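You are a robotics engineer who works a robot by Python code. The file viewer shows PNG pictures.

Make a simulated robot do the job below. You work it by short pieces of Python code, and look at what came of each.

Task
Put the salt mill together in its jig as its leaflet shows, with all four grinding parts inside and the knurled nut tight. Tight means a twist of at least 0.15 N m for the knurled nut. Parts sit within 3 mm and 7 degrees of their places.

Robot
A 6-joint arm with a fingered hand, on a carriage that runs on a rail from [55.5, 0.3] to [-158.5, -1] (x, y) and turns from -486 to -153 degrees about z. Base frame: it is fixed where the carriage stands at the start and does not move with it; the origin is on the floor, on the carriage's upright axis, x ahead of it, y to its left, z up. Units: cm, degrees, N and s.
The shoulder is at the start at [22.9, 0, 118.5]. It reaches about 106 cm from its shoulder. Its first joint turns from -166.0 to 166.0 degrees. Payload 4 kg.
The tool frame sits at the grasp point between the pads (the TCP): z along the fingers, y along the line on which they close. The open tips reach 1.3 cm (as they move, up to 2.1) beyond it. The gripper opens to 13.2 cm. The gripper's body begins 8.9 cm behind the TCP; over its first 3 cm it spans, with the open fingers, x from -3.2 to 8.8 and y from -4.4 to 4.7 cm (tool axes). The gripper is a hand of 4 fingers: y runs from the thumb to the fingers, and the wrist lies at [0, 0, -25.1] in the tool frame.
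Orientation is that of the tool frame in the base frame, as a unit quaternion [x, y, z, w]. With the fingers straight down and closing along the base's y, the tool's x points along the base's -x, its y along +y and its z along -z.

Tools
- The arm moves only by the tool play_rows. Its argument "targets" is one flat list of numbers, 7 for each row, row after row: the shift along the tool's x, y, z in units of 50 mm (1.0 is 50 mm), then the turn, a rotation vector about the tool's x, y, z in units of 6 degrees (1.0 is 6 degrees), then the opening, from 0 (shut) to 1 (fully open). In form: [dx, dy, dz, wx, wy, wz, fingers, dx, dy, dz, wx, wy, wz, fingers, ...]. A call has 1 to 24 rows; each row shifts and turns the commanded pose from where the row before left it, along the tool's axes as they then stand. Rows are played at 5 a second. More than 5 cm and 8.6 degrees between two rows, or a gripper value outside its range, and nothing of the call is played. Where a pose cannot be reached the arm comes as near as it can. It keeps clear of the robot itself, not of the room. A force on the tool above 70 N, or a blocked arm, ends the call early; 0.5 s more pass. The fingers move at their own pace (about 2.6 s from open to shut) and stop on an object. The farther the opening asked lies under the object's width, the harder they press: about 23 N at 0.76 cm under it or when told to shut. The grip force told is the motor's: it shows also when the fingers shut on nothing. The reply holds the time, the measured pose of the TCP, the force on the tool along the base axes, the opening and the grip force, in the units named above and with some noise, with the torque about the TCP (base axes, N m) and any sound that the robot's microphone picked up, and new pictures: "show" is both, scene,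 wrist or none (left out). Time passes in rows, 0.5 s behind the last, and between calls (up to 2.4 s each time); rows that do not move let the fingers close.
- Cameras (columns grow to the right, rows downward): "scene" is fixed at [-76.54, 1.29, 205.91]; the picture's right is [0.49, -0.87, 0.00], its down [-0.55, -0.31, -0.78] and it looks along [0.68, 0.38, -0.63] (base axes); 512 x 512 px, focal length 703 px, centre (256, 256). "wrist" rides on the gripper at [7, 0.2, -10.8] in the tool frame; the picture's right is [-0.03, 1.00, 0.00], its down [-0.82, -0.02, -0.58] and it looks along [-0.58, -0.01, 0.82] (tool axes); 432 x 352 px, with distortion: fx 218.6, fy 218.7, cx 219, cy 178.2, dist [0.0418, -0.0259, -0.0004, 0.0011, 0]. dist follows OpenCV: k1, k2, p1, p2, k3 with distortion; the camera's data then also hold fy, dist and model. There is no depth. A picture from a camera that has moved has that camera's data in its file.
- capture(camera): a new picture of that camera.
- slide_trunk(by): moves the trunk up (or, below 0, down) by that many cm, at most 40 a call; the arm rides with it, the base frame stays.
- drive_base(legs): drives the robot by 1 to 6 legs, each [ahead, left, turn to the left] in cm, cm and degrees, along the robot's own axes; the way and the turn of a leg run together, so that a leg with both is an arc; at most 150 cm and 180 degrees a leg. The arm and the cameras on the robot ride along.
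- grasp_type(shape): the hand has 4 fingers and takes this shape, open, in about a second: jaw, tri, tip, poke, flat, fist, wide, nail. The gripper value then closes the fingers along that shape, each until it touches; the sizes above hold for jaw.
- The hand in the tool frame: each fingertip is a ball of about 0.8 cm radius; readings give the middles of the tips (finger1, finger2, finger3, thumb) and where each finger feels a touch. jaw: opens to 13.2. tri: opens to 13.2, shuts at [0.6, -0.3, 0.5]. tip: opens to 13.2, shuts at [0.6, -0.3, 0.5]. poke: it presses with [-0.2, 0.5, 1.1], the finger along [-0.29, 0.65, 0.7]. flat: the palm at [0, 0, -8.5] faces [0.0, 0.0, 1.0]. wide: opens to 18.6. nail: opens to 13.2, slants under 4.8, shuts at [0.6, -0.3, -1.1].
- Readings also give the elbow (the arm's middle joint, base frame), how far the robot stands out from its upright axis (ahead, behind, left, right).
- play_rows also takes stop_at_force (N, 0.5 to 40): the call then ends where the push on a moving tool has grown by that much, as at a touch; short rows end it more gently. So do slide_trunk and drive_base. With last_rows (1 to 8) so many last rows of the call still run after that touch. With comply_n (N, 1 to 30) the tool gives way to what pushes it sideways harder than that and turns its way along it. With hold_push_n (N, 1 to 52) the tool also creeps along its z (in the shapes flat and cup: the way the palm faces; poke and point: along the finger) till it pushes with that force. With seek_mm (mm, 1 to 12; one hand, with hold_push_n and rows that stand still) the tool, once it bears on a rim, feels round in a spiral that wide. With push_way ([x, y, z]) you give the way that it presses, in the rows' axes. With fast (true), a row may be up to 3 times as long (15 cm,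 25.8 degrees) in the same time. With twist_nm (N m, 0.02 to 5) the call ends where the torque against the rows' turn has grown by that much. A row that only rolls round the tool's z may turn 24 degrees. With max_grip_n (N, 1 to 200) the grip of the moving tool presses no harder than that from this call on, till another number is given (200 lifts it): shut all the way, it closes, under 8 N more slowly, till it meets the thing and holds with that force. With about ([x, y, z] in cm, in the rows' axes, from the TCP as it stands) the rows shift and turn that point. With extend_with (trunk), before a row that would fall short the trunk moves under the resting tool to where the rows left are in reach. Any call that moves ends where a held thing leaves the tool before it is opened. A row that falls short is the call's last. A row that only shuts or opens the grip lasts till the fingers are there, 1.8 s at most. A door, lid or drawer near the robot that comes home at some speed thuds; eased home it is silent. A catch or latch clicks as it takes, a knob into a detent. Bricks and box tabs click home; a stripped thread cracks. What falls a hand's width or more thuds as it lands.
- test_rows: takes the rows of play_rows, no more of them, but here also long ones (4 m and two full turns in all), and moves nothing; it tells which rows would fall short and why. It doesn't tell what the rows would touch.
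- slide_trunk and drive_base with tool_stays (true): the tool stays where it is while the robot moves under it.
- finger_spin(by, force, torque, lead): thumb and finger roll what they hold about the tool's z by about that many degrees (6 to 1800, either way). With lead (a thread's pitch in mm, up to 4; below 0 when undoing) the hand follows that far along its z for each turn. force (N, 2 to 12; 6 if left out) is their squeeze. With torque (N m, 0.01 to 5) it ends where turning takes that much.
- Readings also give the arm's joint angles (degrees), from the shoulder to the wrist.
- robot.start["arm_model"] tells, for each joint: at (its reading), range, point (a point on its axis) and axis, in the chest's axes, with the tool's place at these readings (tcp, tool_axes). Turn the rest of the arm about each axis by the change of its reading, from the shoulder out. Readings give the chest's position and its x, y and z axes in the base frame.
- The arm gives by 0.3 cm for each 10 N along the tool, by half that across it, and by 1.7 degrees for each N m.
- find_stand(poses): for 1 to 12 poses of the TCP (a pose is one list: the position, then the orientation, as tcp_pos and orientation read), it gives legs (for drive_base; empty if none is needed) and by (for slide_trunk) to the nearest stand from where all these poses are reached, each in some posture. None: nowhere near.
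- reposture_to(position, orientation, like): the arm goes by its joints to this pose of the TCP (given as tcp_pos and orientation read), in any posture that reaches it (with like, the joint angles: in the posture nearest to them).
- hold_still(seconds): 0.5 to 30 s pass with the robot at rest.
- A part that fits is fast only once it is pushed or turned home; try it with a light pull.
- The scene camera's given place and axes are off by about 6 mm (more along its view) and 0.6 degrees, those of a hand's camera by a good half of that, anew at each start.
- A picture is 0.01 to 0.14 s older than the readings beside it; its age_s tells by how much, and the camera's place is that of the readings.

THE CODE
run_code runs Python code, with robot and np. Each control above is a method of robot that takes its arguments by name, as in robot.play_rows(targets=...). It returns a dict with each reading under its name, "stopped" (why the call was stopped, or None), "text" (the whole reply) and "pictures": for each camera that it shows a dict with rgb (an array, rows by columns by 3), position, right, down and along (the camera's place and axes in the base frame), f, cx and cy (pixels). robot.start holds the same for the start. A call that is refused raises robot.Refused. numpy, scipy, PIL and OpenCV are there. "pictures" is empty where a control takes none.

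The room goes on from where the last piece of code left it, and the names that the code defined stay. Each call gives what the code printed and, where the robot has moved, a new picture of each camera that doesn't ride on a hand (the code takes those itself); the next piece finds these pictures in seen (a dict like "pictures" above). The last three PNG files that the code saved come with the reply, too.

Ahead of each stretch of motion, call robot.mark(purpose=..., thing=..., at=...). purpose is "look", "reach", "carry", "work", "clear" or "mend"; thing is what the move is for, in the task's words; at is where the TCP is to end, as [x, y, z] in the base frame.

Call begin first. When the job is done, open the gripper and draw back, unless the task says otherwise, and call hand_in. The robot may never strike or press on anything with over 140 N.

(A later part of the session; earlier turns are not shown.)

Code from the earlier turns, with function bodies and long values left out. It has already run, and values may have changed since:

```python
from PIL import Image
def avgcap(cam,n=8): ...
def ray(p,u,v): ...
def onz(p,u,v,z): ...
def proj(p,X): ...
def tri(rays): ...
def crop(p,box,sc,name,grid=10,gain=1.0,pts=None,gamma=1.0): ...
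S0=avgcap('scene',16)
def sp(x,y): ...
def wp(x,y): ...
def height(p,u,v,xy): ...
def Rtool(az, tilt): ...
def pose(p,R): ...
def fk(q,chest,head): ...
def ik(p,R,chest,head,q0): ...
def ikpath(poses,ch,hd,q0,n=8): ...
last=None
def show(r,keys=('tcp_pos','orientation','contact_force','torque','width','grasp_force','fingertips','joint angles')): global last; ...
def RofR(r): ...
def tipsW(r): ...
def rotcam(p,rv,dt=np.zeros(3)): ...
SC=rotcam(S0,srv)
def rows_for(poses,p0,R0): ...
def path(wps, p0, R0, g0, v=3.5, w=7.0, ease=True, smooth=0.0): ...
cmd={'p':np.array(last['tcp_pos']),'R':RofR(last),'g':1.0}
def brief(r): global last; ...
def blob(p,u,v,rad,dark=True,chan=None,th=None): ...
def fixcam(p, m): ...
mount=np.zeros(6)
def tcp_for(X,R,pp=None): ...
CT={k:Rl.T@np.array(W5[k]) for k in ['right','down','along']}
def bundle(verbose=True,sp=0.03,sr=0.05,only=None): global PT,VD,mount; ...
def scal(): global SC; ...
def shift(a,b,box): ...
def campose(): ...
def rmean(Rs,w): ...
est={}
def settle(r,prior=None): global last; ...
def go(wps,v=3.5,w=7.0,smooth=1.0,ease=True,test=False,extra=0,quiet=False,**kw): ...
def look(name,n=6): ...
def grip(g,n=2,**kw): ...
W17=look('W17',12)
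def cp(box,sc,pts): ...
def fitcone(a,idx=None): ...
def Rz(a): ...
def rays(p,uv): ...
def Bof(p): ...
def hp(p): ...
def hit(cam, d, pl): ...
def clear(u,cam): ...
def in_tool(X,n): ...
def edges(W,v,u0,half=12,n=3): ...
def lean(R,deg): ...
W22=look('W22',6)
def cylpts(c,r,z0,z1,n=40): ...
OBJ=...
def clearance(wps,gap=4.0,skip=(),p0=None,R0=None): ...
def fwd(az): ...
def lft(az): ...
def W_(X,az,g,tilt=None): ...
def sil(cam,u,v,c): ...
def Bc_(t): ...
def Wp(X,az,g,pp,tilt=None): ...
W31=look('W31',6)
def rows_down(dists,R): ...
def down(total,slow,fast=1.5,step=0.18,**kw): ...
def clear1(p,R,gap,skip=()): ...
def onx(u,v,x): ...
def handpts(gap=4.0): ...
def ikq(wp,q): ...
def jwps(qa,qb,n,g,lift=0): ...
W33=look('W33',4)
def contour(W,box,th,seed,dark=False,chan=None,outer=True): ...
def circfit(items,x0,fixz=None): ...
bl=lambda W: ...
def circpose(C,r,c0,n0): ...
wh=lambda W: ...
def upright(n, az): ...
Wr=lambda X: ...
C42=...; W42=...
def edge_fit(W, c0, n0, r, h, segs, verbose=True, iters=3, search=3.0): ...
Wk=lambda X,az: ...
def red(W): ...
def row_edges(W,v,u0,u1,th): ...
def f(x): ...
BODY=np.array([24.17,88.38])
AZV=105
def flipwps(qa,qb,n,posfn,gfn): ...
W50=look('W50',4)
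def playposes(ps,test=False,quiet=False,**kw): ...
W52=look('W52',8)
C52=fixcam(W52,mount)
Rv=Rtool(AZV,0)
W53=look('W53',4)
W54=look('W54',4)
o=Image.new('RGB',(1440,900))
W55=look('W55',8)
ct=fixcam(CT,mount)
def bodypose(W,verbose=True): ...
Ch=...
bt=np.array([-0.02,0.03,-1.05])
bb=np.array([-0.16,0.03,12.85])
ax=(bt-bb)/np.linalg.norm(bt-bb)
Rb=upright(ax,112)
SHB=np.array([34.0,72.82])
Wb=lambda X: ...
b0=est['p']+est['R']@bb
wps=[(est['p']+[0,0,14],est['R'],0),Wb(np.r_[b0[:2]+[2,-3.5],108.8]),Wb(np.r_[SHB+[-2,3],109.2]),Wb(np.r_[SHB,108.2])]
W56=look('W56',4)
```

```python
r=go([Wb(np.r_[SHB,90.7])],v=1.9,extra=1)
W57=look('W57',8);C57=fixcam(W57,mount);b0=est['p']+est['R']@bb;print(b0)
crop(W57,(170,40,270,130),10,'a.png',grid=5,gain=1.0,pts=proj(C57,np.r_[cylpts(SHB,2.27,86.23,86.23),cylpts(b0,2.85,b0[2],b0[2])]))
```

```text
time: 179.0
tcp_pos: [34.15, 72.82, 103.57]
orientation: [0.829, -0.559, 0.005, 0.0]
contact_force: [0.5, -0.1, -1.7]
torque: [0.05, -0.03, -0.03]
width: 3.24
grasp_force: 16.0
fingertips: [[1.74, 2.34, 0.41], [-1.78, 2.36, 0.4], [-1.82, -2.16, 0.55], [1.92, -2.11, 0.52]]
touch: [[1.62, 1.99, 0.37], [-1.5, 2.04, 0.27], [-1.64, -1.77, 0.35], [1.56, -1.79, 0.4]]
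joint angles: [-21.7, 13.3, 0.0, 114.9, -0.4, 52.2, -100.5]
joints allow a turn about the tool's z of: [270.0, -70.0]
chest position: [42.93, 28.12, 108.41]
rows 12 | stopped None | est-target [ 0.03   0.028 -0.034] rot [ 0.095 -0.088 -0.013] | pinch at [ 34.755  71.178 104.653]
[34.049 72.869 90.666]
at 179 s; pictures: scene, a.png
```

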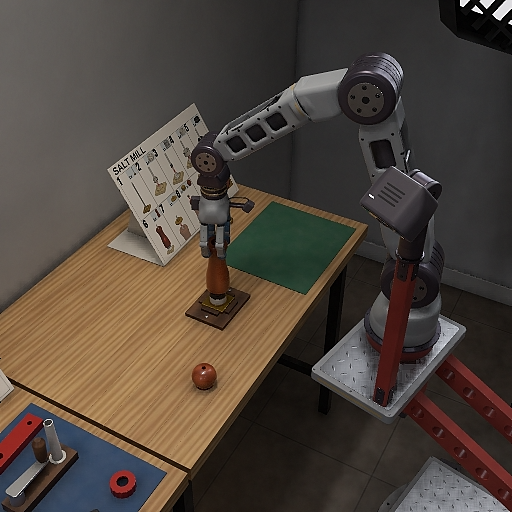

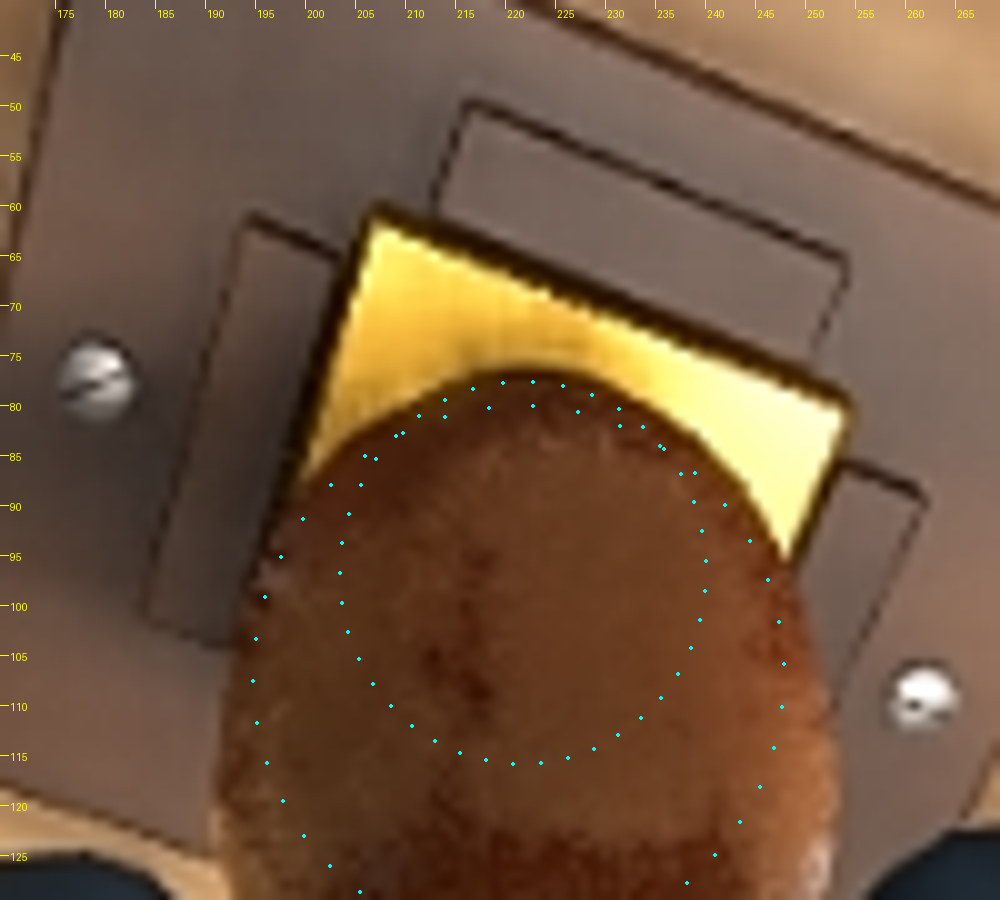

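```python
a,b=onz(C57,206.5,60.6,86.23),onz(C57,254.8,80.2,86.23);d=b-a;L=np.linalg.norm(d);nn=np.array([d[1],-d[0],0])/L
if nn[1]<0: nn=-nn
print('side',L,'centre',(a+b)/2+nn*L/2)
print('screws',(onz(C57,179.2,77.6,85.2)+onz(C57,262,109.2,85.2))/2)
C56=fixcam(W56,mount)
print('W56 screws',(onz(C56,193.6,60.2,85.2)+onz(C56,247.7,82.7,85.2))/2,'hole',onz(C56,221.5,75.3,89.65))
def foot(W):
    g=W['rgb'];s=g[...,1]/(g[...,0]+5)
    return [np.round(g[v,221]).astype(int).tolist() for v in range(73,84)]
for W in (W53,W55,W56,W57): print(foot(W))
print('base r',np.linalg.norm(onz(fixcam(W53,mount),221.5,76.6,84.03)[:2]-[24.14,88.4]))
```

```text
side 6.014762388646254 centre [34.021 72.637 86.23 ]
screws [34.014 72.633 85.2  ]
W56 screws [34.026 72.62  85.2  ] hole [34.045 72.512 89.65 ]
[[170, 127, 92], [171, 130, 95], [171, 132, 97], [161, 122, 89], [126, 87, 55], [118, 78, 46], [118, 77, 45], [113, 70, 38], [116, 70, 38], [119, 70, 39], [122, 72, 40]]
[[198, 154, 111], [162, 121, 82], [139, 100, 65], [142, 104, 70], [143, 102, 67], [152, 105, 69], [148, 98, 61], [137, 86, 50], [128, 78, 44], [127, 76, 43], [129, 78, 45]]
[[108, 100, 95], [37, 29, 24], [52, 42, 36], [66, 52, 42], [81, 60, 44], [109, 79, 56], [115, 80, 51], [108, 70, 39], [117, 79, 48], [111, 73, 42], [111, 73, 42]]
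[[217, 160, 49], [207, 153, 50], [196, 148, 60], [133, 92, 30], [58, 23, 0], [76, 41, 16], [72, 36, 15], [71, 33, 14], [75, 37, 17], [77, 39, 18], [83, 44, 22]]
base r 3.0278450593471335
at 179 s; pictures: none, as the robot has not moved
```

```python
R1=est['R'];tg=b0+[-0.03,-0.06,0]
r=go([(tcp_for(np.r_[tg[:2],90.1],R1,bb),R1,0),(tcp_for(np.r_[tg[:2],85.9],R1,bb),R1,0)],v=0.22,ease=False,smooth=0,stop_at_force=4)
W58=look('W58',8);C58=fixcam(W58,mount);b0=est['p']+est['R']@bb;print(b0)
crop(W58,(150,40,300,290),4,'a.png',grid=10,gain=1.2)
S2=avgcap('scene',6);crop(S2,(180,215,260,335),8,'b.png',grid=10,gain=1.4)
```

```text
time: 184.2
tcp_pos: [34.07, 72.89, 99.07]
orientation: [0.829, -0.559, 0.003, -0.001]
contact_force: [-0.3, -0.1, 0.6]
torque: [0.04, 0.02, -0.02]
width: 3.29
grasp_force: 16.3
fingertips: [[1.74, 2.34, 0.41], [-1.78, 2.36, 0.4], [-1.82, -2.16, 0.55], [1.92, -2.11, 0.52]]
touch: [[1.54, 2.02, 0.32], [-1.47, 2.02, 0.31], [-1.58, -1.86, 0.42], [1.5, -1.74, 0.36]]
joint angles: [-21.7, 16.9, 0.0, 118.0, -0.4, 45.3, -100.5]
joints allow a turn about the tool's z of: [270.0, -70.0]
chest position: [42.93, 28.12, 108.41]
stopped in row 22: the force on the tool changed by as much as was asked; the commanded pose now lies on the row's line, as far along as the tool got
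rows 22 | stopped stopped in row 22: the force on the tool changed by as much as was asked; the commanded pose now lies on the row's line, as far along as the tool got | est-target [0.019 0.084 0.25 ] rot [ 0.265  0.011 -0.018] | pinch at [ 34.745  71.197 100.129]
[34.036 72.953 86.15 ]
at 184 s; pictures: scene, a.png, b.png
```

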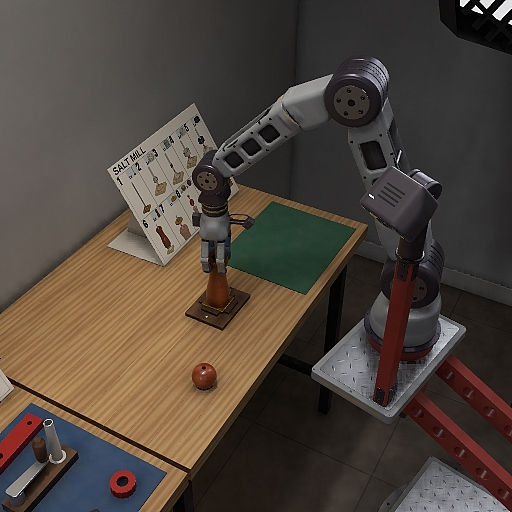

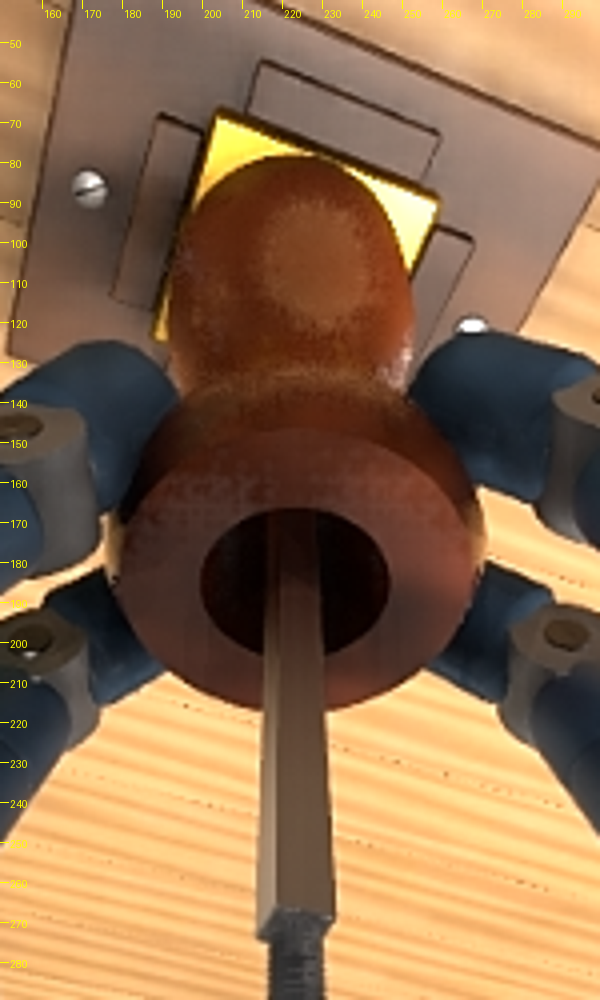

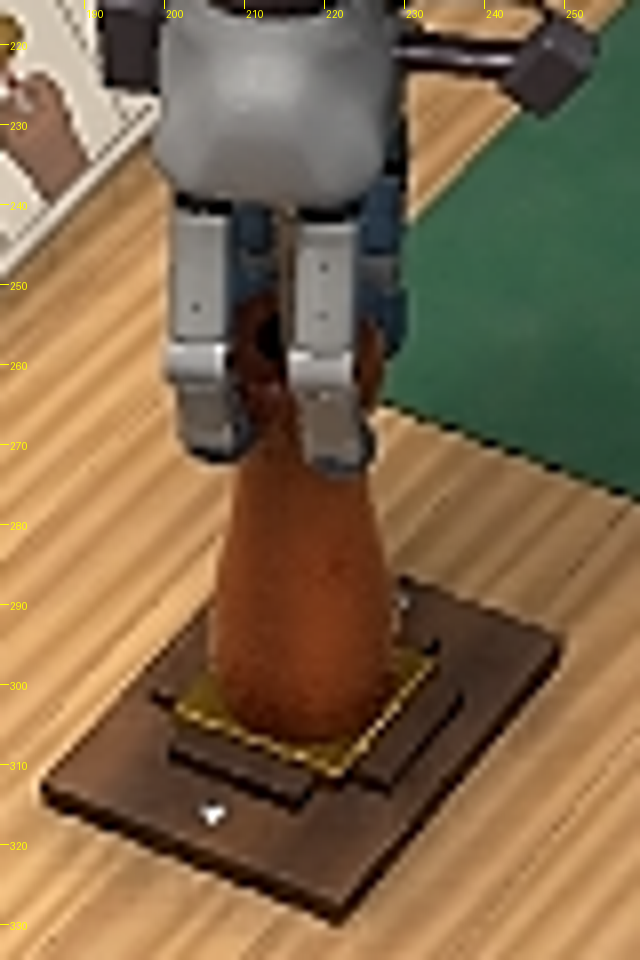

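```python
o=Image.new('RGB',(1500,1000))
o.paste(crop(W33,(182,170,222,200),18,None,grid=5),(0,0))
o.paste(crop(W17,(195,70,240,115),12,None,grid=5),(750,0))
o.paste(crop(W22,(178,170,220,195),17,None,grid=5),(0,560))
o.paste(crop(W31,(182,92,222,130),12,None,grid=5),(750,545))
o.save('a.png')
crop(S0,(186,355,222,395),22,'b.png',grid=5,gain=1.3)
```

```text
at 184 s; pictures: a.png, b.png
```

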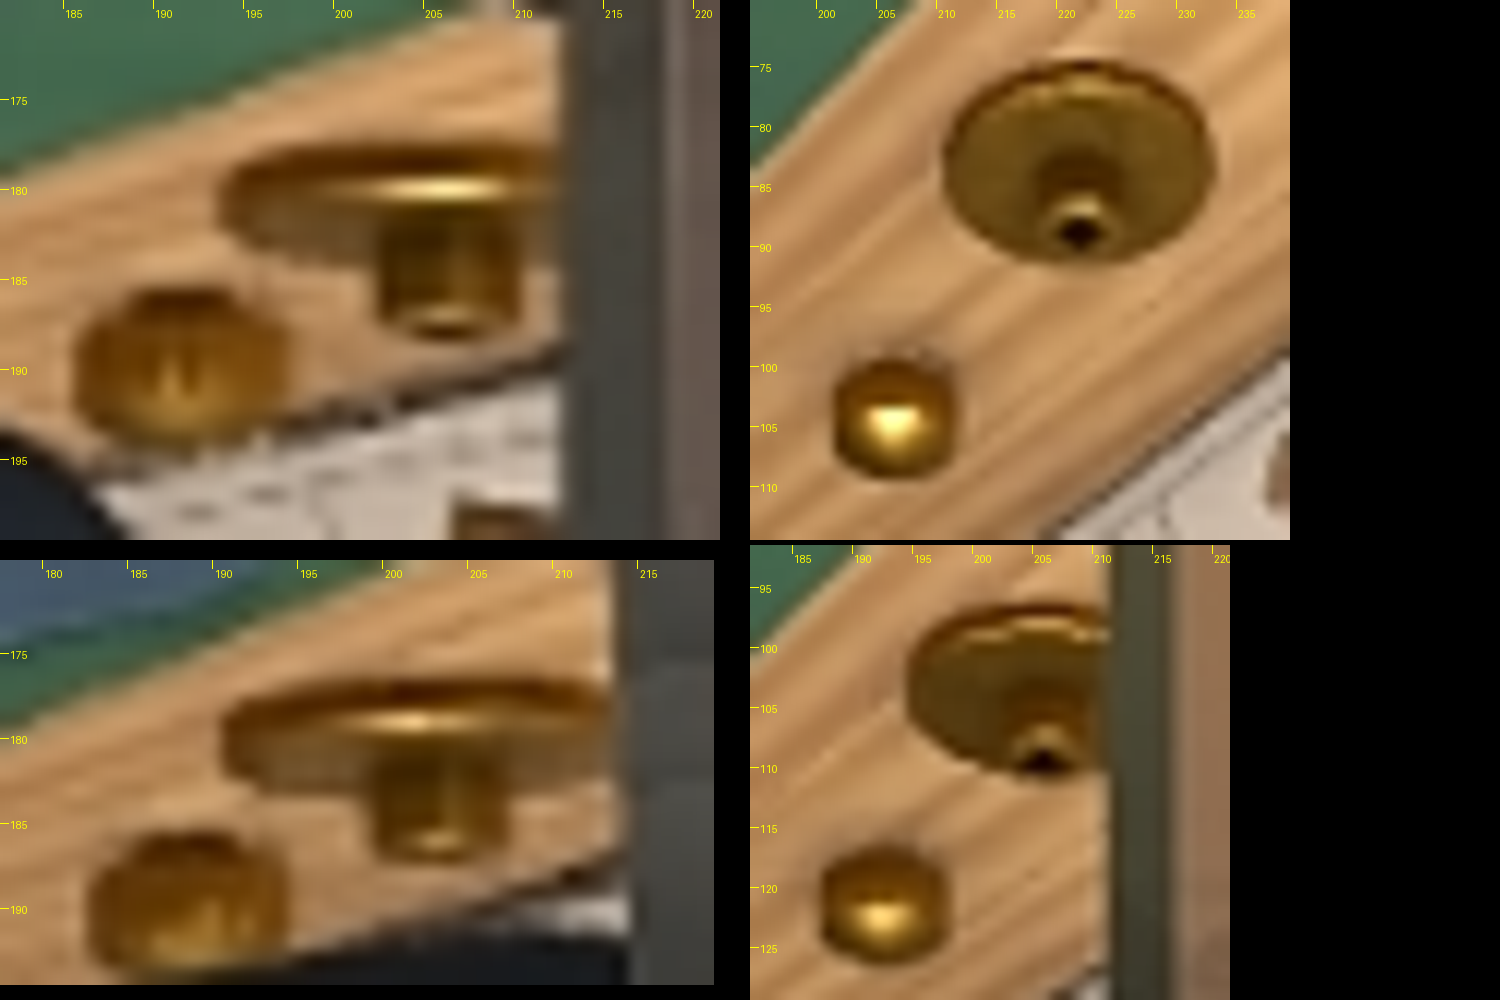

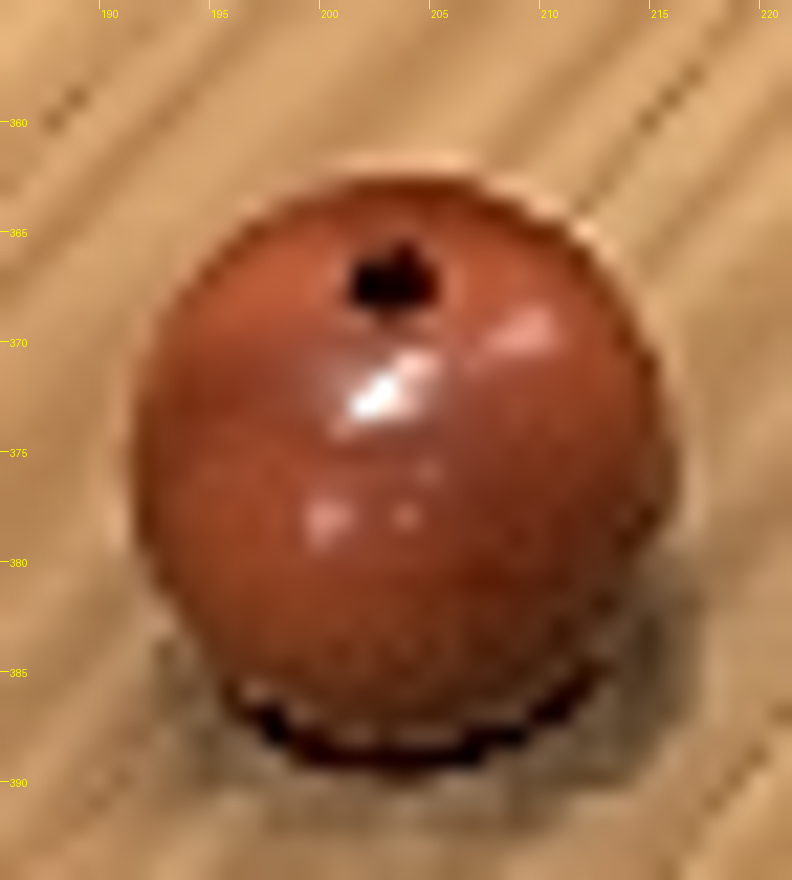

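```python
C33=fixcam(W33,mount);C31=fixcam(W31,mount);C17=fixcam(W17,mount);C22=fixcam(W22,mount)
Xd,e=tri([ray(C33,206.3,187.7),ray(C17,222,88.7),ray(C22,203.3,186.5),ray(C31,206,109.3)]);print('hub top',Xd,np.array(e))
print('hub r',sil(C33,202.3,185,Xd),sil(C33,210.5,185,Xd),'disc r',sil(C17,210.4,83,Xd),sil(C17,233.4,83,Xd))
h=(Xd-C33['position'])[:2];h=np.r_[h/np.linalg.norm(h),0]
print('disc bottom/top',height(C33,206,177.4,Xd-2.33*h)[2],height(C33,206,180.2,Xd-2.33*h)[2],height(C33,203,184.4,Xd+2.3*h)[2])
Xn_,e=tri([ray(C33,191.6,190.3),ray(C17,206.6,104.4),ray(C22,188.6,190),ray(C31,192.6,121.5)]);print('nut middle',Xn_,np.array(e))
print('nut r',sil(C33,185.5,190,Xn_),sil(C33,197.7,190,Xn_),[round(height(C33,191.6,v,Xn_-rr*h)[2],2) for v,rr in [(185.4,.6),(187,1.25),(191.5,1.25),(195,0)]])
o,d=ray(SC,203.8,375.3);Xh=onz(SC,203.8,375.3,86.5);print('head',Xh,12.6/703.4*np.linalg.norm(Xh-o),height(SC,203.3,367.2,Xh),height(SC,203.5,389.7,Xh-2.2*fwd(35)))
C50=fixcam(W50,mount);print(proj(C50,Xh),proj(C42,Xh))
crop(W42,(280,170,335,210),16,'a.png',grid=5)
```

```text
hub top [58.7   87.873 85.262] [0.047 0.046 0.044 0.06 ]
hub r 0.7225037150657432 -0.7951090225476559 disc r 2.3787130402184387 -2.379102118042993
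disc bottom/top 83.87267190348634 84.37558907832046 84.25417859809087
nut middle [65.811 88.78  84.694] [0.062 0.057 0.051 0.087]
nut r 1.3009509119802989 -1.2798727351394896 [np.float64(83.8), np.float64(84.26), np.float64(85.21), np.float64(85.76)]
head [10.922 62.217 86.5  ] 2.8626562746317523 [10.917 62.225 89.173] [ 8.979 61.154 84.224]
[453.842 163.227] [305.85  194.066]
at 184 s; pictures: a.png
```

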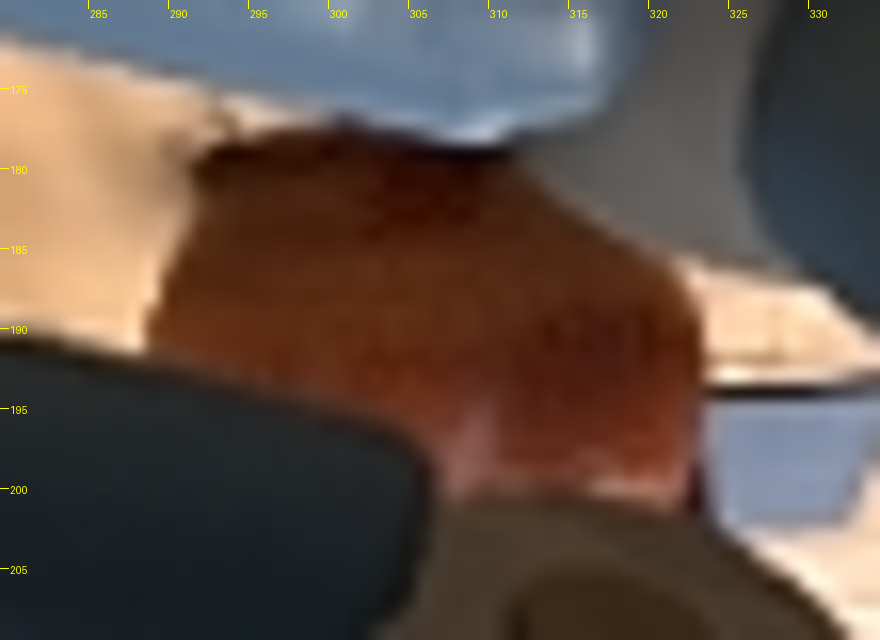

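```python
DISC=np.array([58.6,87.8]);OBJ['body']=(np.array([34.0,72.8]),2.85,100.15);OBJ.pop('stack',None)
robot.mark(purpose='clear',thing='mill body',at=[34.0,72.8,109.5])
r=robot.grasp_type(shape='nail');cmd['g']=1.0;settle(r,(est['p'],est['R']));print(r['width'],r.get('touch'))
W59=look('W59',4);crop(W59,(150,40,300,290),3,'b.png',grid=10,gain=1.2)
robot.mark(purpose='reach',thing='drive disc',at=list(W_(np.r_[DISC,85.3],92,0,0)[0]))
wps=[(est['p']+[0,0,10.5],est['R'],0.9),(np.array([44,79,110.5]),Rtool(103,0),0.6),W_(np.r_[DISC+[-2,-1.5],100],94,0.3,0),W_(np.r_[DISC,88.6],92,0.2,0)]
clearance(wps,gap=9)
if r['width']>10:
    r=go(wps,v=3.2,w=5,smooth=1.0,extra=2)
    W60=look('W60',8);C60=fixcam(W60,mount)
    crop(W60,(0,0,432,352),3,'a.png',grid=20,gain=1.1,pts=proj(C60,np.r_[cylpts(DISC,2.38,84.45,84.45),cylpts(DISC,0.75,85.4,85.4,12)]))
```

```text
12.07 None
{'shaft': 1.8, 'body': 1.8, 'head': 18.8, 'jig': 13.8, 'table': 3.3, 'leaf': 3.9}
time: 189.6
tcp_pos: [58.5, 89.47, 87.46]
orientation: [0.721, -0.693, -0.001, 0.002]
contact_force: [-0.3, 0.2, 0.1]
mean force: [-0.06, 0.45, -0.29]
torque: [-0.01, -0.03, 0.03]
width: 2.65
grasp_force: 0.1
fingertips: [[1.79, 2.18, -1.08], [-1.8, 2.16, -1.03], [-1.84, -2.14, -1.05], [1.8, -2.17, -1.1]]
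joint angles: [3.9, 45.7, 0.0, 87.2, 0.4, 47.3, -106.9]
joints allow a turn about the tool's z of: [280.0, -60.0]
chest position: [42.93, 28.12, 108.41]
rows 21 | stopped None | est-target [-0.025 -0.025 -0.019] rot [-0.06   0.121  0.131] | pinch at [58.582 87.776 88.583]
at 190 s; pictures: scene, b.png, a.png
```

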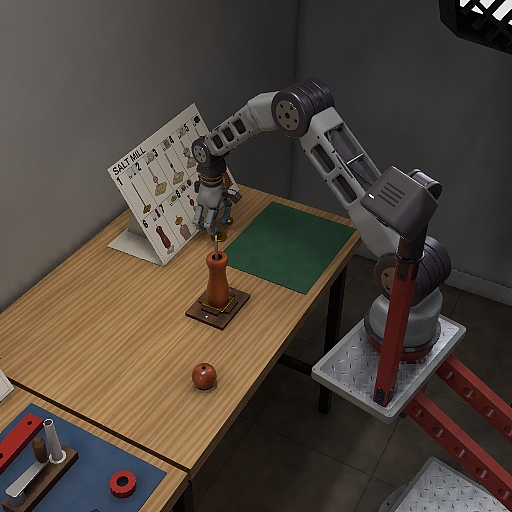

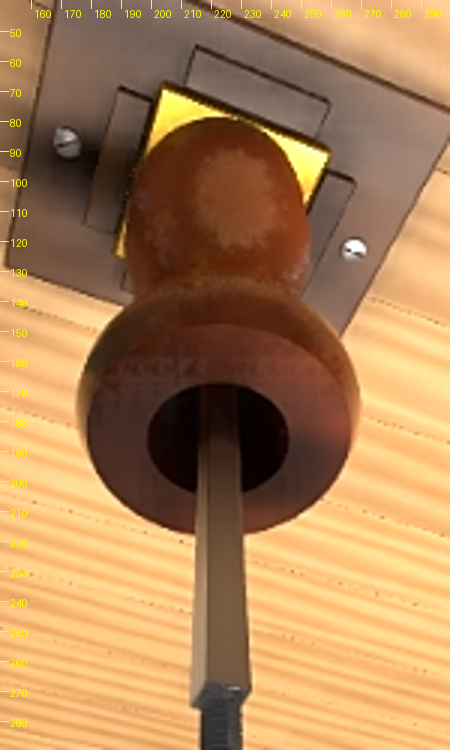

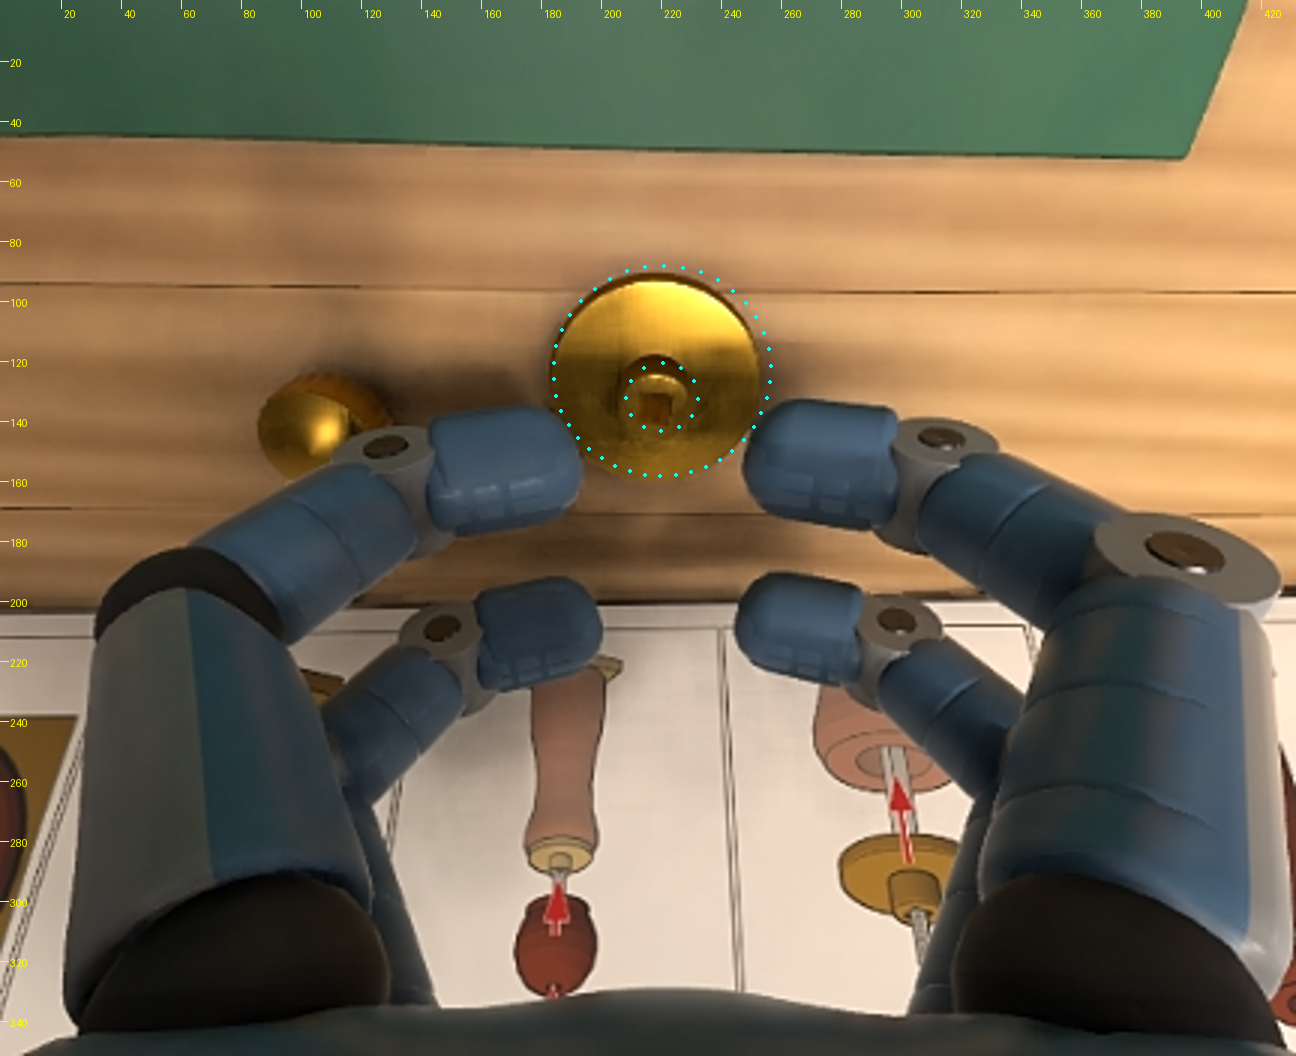

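```python
crop(W60,(200,112,236,150),26,'a.png',grid=2,gain=1.6)
```

```text
at 190 s; pictures: a.png
```

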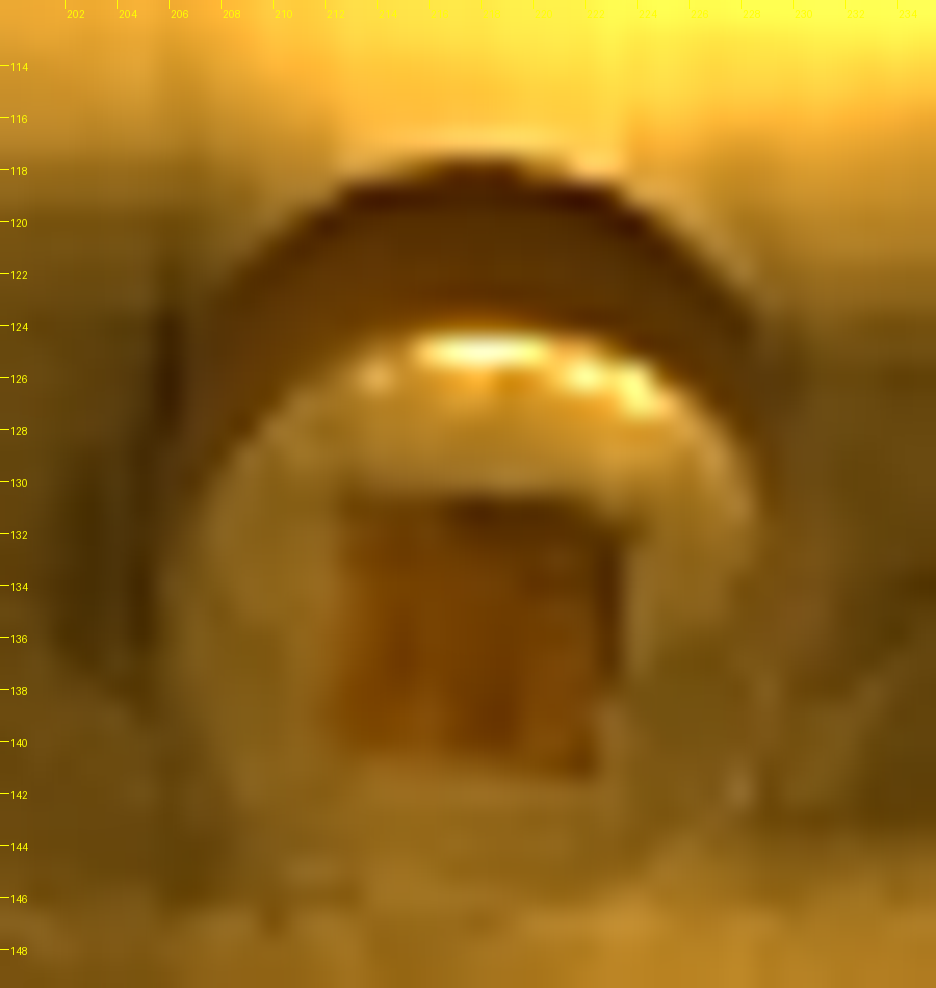

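```python
hc=cp((200,112),26,[(345,486),(632,516),(598,780),(322,748)])
Xd,e=tri([ray(C60,*hc.mean(0)),ray(C33,206.3,187.7),ray(C17,222,88.7)]);print(Xd,np.array(e))
Q=np.array([onz(C60,*p_,85.42) for p_ in hc]);print(Q.mean(0))
angs=[np.degrees(np.arctan2(*(Q[(i+1)%4]-Q[i])[1::-1]))%90 for i in range(4)];print(angs,[np.linalg.norm(Q[(i+1)%4]-Q[i]) for i in range(4)])
DISC=Q.mean(0)[:2]
r=go([W_(np.r_[DISC,86.8],92,0.19,0),W_(np.r_[DISC,85.65],92,0.19,0)],v=0.7,smooth=.3,quiet=True)
r=go([W_(np.r_[DISC,84.95],92,0.19,0)],v=0.15,ease=False,stop_at_force=3)
W61=look('W61',4)
crop(W61,(160,100,280,210),8,'a.png',grid=10,gain=1.4)
```

```text
[58.774 87.991 85.281] [0.094 0.039 0.064]
[58.75  88.034 85.42 ]
[np.float64(84.52094911106636), np.float64(84.57031841922979), np.float64(83.6475889830746), np.float64(85.07892370421308)] [np.float64(0.6890121731328095), np.float64(0.690351822474908), np.float64(0.6830645718946707), np.float64(0.6799722528777674)]
rows 6 | stopped None | est-target [ 0.009 -0.029 -0.065] rot [ 0.025 -0.05  -0.099] | pinch at [58.755 88.005 85.584]
time: 192.7
tcp_pos: [58.66, 89.92, 84.18]
orientation: [0.718, -0.696, 0.0, -0.001]
contact_force: [0.7, -0.4, 1.2]
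torque: [0.02, 0.02, 0.0]
width: 2.52
grasp_force: 0.1
fingertips: [[1.79, 2.08, -1.1], [-1.78, 1.91, -1.14], [-1.84, -2.14, -1.05], [1.84, -2.0, -1.13]]
touch: [[1.92, 1.71, -0.36], -, -, [1.77, -2.02, -0.24]]
joint angles: [3.9, 48.6, 0.0, 87.1, -0.1, 44.2, -106.0]
joints allow a turn about the tool's z of: [270.0, -60.0]
chest position: [42.92, 28.11, 108.41]
stopped in row 5: the force on the tool changed by as much as was asked; the commanded pose now lies on the row's line, as far along as the tool got
rows 5 | stopped stopped in row 5: the force on the tool changed by as much as was asked; the commanded pose now lies on the row's line, as far along as the tool got | est-target [-0.059  0.074  0.32 ] rot [ 0.039 -0.077 -0.219] | pinch at [58.683 88.107 85.269]
at 193 s; pictures: scene, a.png
```

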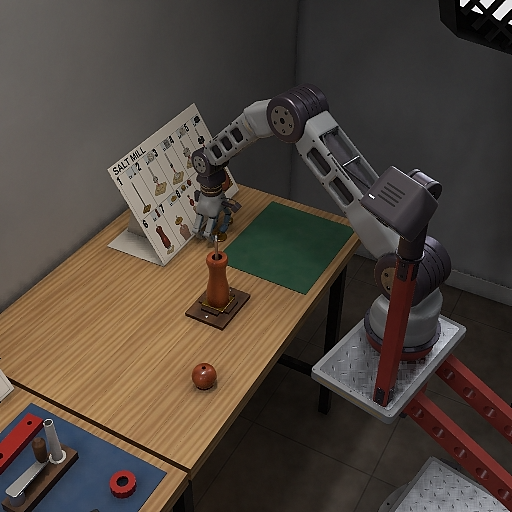

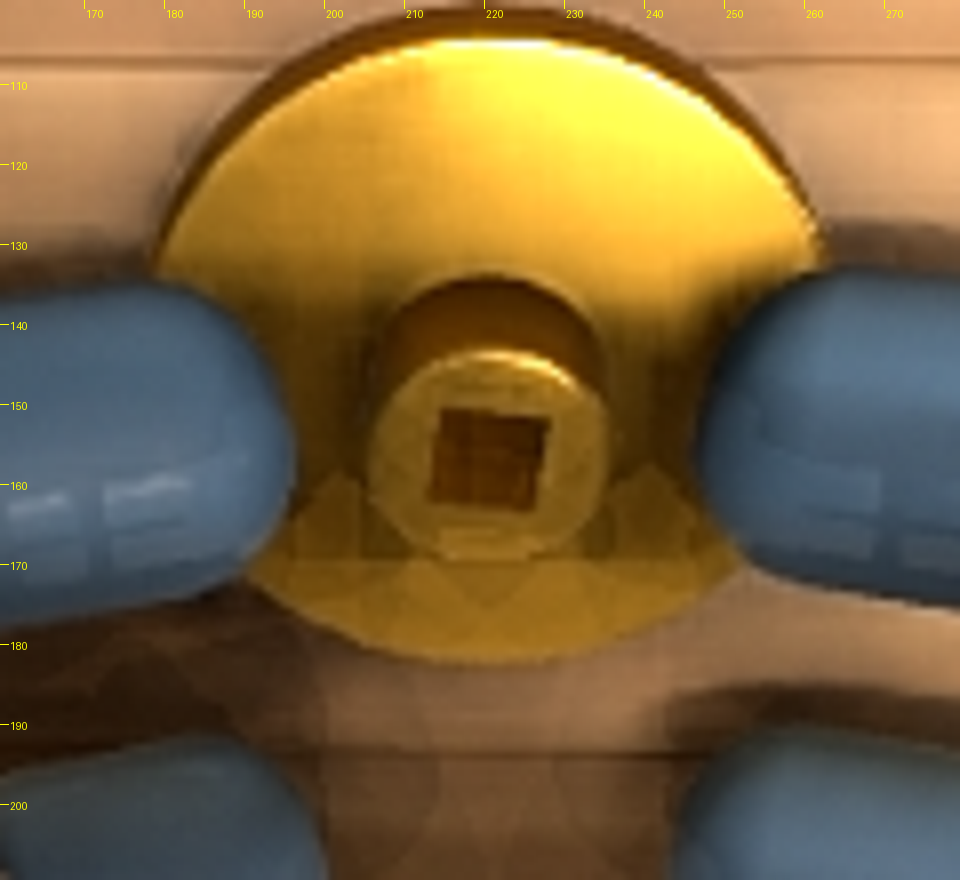

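```python
r=grip(0.0,n=6,max_grip_n=12)
W62=look('W62',4)
robot.mark(purpose='carry',thing='drive disc',at=list(W_([34.0,72.8,101.4],98,0,0)[0]))
r=go([(est['p']+[0,0,1.5],est['R'],0)],v=0.6,extra=1)
W63=look('W63',8)
o=Image.new('RGB',(1440,720))
for i,W in enumerate((W62,W63)): o.paste(crop(W,(170,92,273,195),7,None,grid=10,gain=1.4),(720*i,0))
o.save('a.png')
```

```text
time: 194.4
tcp_pos: [58.68, 89.9, 84.13]
orientation: [0.718, -0.696, 0.0, -0.001]
contact_force: [0.6, 0.4, 0.0]
mean force: [0.02, 0.1, 0.75]
torque: [0.0, 0.01, -0.03]
width: 0.63
grasp_force: 12.0
fingertips: [[1.83, 1.34, -1.19], [-1.82, 0.49, -1.21], [-1.82, -0.61, -1.11], [1.81, -1.41, -1.08]]
touch: [[1.85, 0.84, -1.01], -, -, [1.81, -0.76, -1.13]]
joint angles: [3.9, 48.6, 0.0, 87.1, -0.1, 44.1, -106.0]
joints allow a turn about the tool's z of: [270.0, -60.0]
chest position: [42.93, 28.12, 108.41]
time: 195.8
tcp_pos: [58.63, 89.76, 85.7]
orientation: [0.718, -0.696, 0.0, -0.001]
contact_force: [0.1, -0.1, -0.8]
torque: [0.01, 0.0, 0.01]
width: 0.59
grasp_force: 12.2
fingertips: [[1.83, 1.34, -1.19], [-1.82, 0.49, -1.21], [-1.82, -0.61, -1.11], [1.77, -1.24, -1.1]]
touch: [[1.81, 0.76, -0.98], -, -, [1.94, -0.75, -1.08]]
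joint angles: [3.9, 47.3, 0.0, 87.1, -0.1, 45.5, -106.0]
joints allow a turn about the tool's z of: [280.0, -60.0]
chest position: [42.93, 28.12, 108.41]
rows 6 | stopped None | est-target [-0.018 -0.059  0.025] rot [ 0.026 -0.007 -0.009] | pinch at [58.669 88.038 86.773]
at 196 s; pictures: scene, a.png
```

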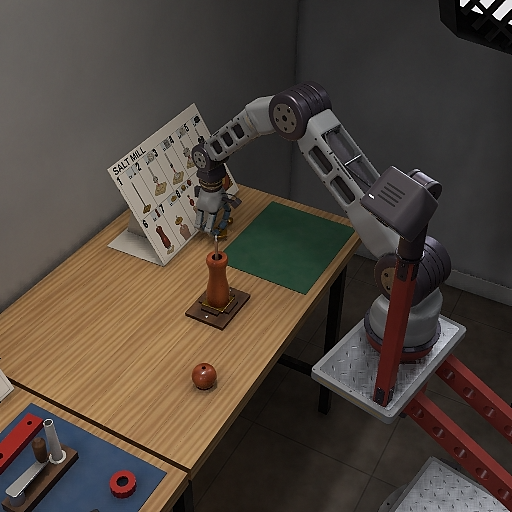

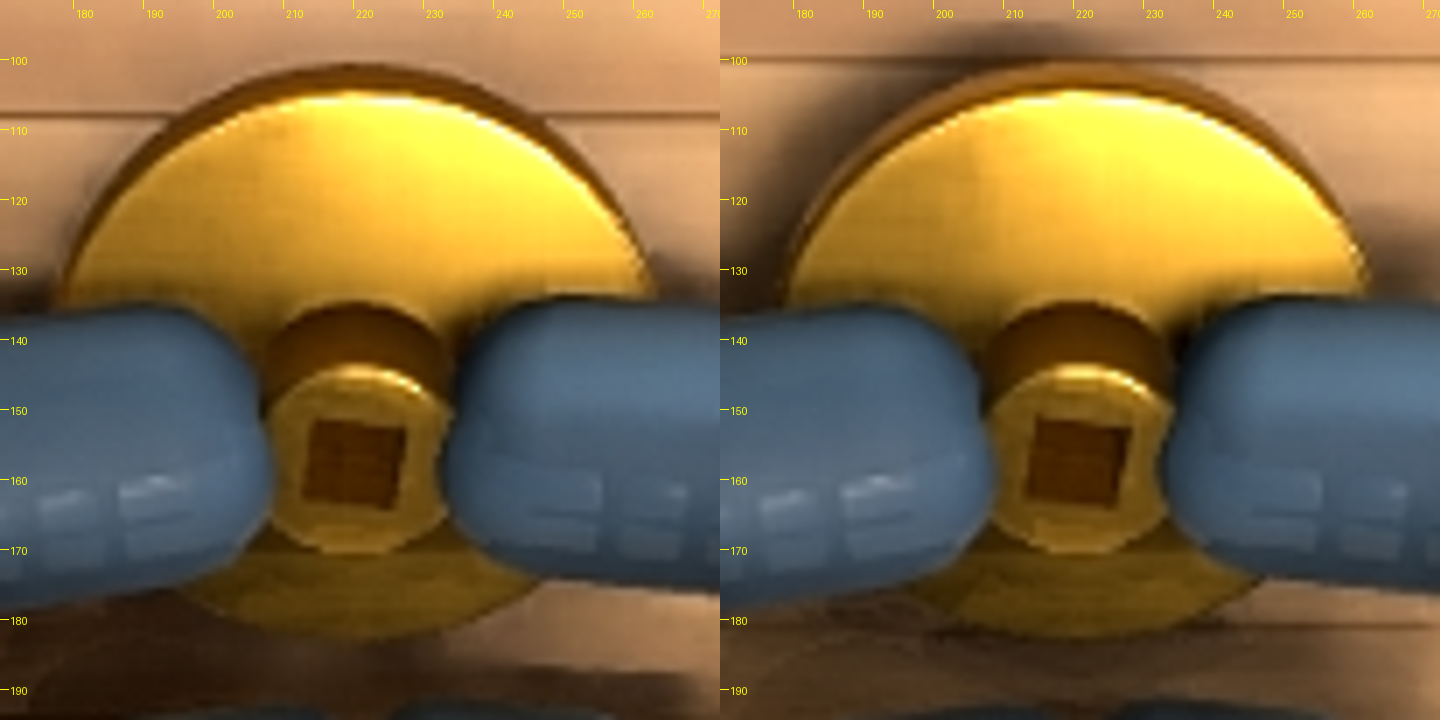

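```python
ct=fixcam(CT,mount)
def tz(u,v,z):
    o,d=ray(ct,u,v);return o+d*(z-o[2])/d[2]
hc=cp((170,92),7,[(317,416),(412,428),(398,510),(305,499)])
Q=np.array([tz(*p_,-1.28) for p_ in hc]);dt=Q.mean(0);print(dt,[np.linalg.norm(Q[(i+1)%4]-Q[i]).round(3) for i in range(4)])
Qw=Q@Rtool(0,0).T;ang=np.mean([np.degrees(np.arctan2(*(Qw[(i+1)%4]-Qw[i])[1::-1]))%90 for i in range(4)]);print('hole angle at heading 0',ang)
AZD=180.5-ang;print(AZD)
db=dt+[0,0,1.39]
Rd=Rtool(AZD,0);Wd=lambda X:(tcp_for(X,Rd,db),Rd,0)
b0=est['p']+est['R']@db
wps=[(est['p']+[-0.5,-0.8,8],est['R'],0),Wd([51,83,105]),Wd([42,79,108.6]),Wd([35.6,76.0,107.9])]
clearance(wps,gap=1.5)
r=go(wps,v=2.8,w=4,smooth=0.9,extra=1)
W64=look('W64',8);C64=fixcam(W64,mount)
crop(W64,(170,30,300,190),7,'a.png',grid=10,gain=1.2,pts=proj(C64,[[34.0,72.82,106.74],[34.0,72.82,105.06],[34,72.82,100.1]]))
```

```text
[ 1.851 -0.02  -1.28 ] [np.float64(0.67), np.float64(0.675), np.float64(0.679), np.float64(0.678)]
hole angle at heading 0 80.93657785973184
99.56342214026816
{'shaft': 2.4, 'body': 7.9, 'head': 29.3, 'jig': 20.0, 'table': 2.5, 'leaf': 3.4}
time: 199.4
tcp_pos: [35.31, 77.8, 108.09]
orientation: [0.765, -0.645, 0.002, 0.001]
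contact_force: [-0.7, 0.2, 0.1]
torque: [0.01, 0.03, 0.0]
width: 0.58
grasp_force: 11.6
fingertips: [[1.83, 1.34, -1.19], [-1.82, 0.49, -1.21], [-1.82, -0.61, -1.11], [1.77, -1.24, -1.1]]
touch: [[1.78, 0.83, -1.03], -, -, [1.92, -0.81, -1.13]]
joint angles: [-19.1, 16.0, 0.0, 103.3, -0.2, 61.0, -91.0]
joints allow a turn about the tool's z of: [260.0, -80.0]
chest position: [42.93, 28.12, 108.41]
rows 17 | stopped None | est-target [ 0.038 -0.031  0.02 ] rot [-0.124 -0.04   0.065] | pinch at [ 35.63   76.022 109.154]
at 199 s; pictures: scene, a.png
```

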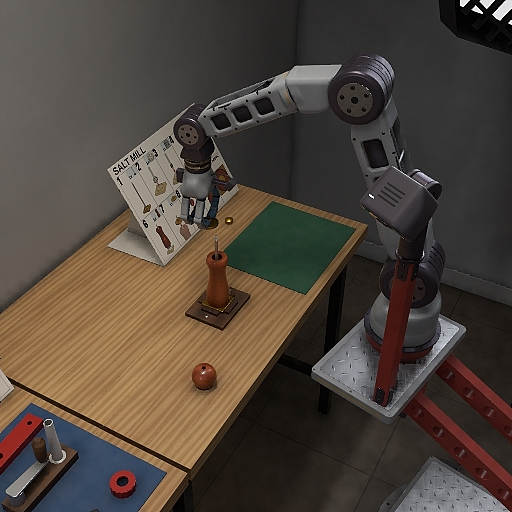

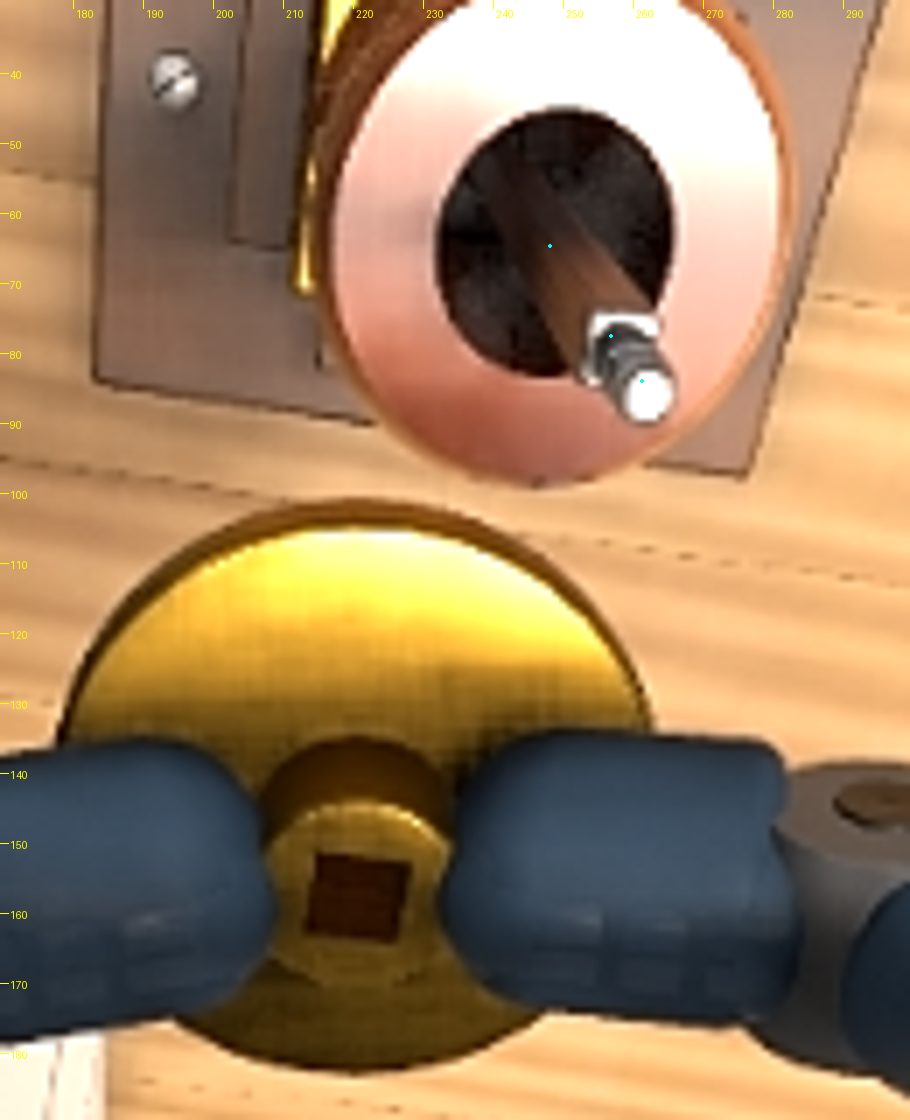

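```python
ut,_=blob(W64,262.1,86.1,6,dark=False,th=200);Xt=onz(C64,*ut,106.74);print(ut,Xt,'shoulder',onz(C64,258.3,79.6,105.06))
R1=est['R'];Wd=lambda X:(tcp_for(X,R1,db),R1,0)
r=go([Wd(np.r_[Xt[:2]+[.15,.3],107.55]),Wd(np.r_[Xt[:2],107.1])],v=1.0,smooth=.4,quiet=True)
r=go([Wd(np.r_[Xt[:2],105.3])],v=0.16,ease=False,stop_at_force=2.5)
W65=look('W65',6);print(est['p']+est['R']@db)
crop(W65,(190,125,250,185),14,'a.png',grid=5,gain=1.5)
```

```text
[262.211  86.072] [ 33.923  72.911 106.74 ] shoulder [ 33.888  72.915 105.06 ]
rows 6 | stopped None | est-target [ 0.023 -0.033 -0.044] rot [-0.104 -0.038  0.007] | pinch at [ 33.937  72.934 108.289]
time: 203.5
tcp_pos: [33.71, 74.75, 105.55]
orientation: [0.764, -0.645, -0.001, 0.0]
contact_force: [0.2, 0.4, -0.1]
torque: [0.0, -0.02, 0.01]
width: 0.58
grasp_force: 12.3
fingertips: [[1.83, 1.34, -1.19], [-1.82, 0.49, -1.21], [-1.82, -0.61, -1.11], [1.77, -1.24, -1.1]]
touch: [[1.78, 0.79, -0.96], -, -, [1.92, -0.78, -1.17]]
joint angles: [-21.5, 13.9, 0.0, 110.5, 0.1, 55.4, -88.7]
joints allow a turn about the tool's z of: [260.0, -80.0]
chest position: [42.93, 28.12, 108.41]
rows 11 | stopped None | est-target [ 0.035 -0.006  0.036] rot [0.077 0.077 0.023] | pinch at [ 33.951  72.957 106.563]
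[ 33.959  72.905 105.333]
at 204 s; pictures: scene, a.png
```

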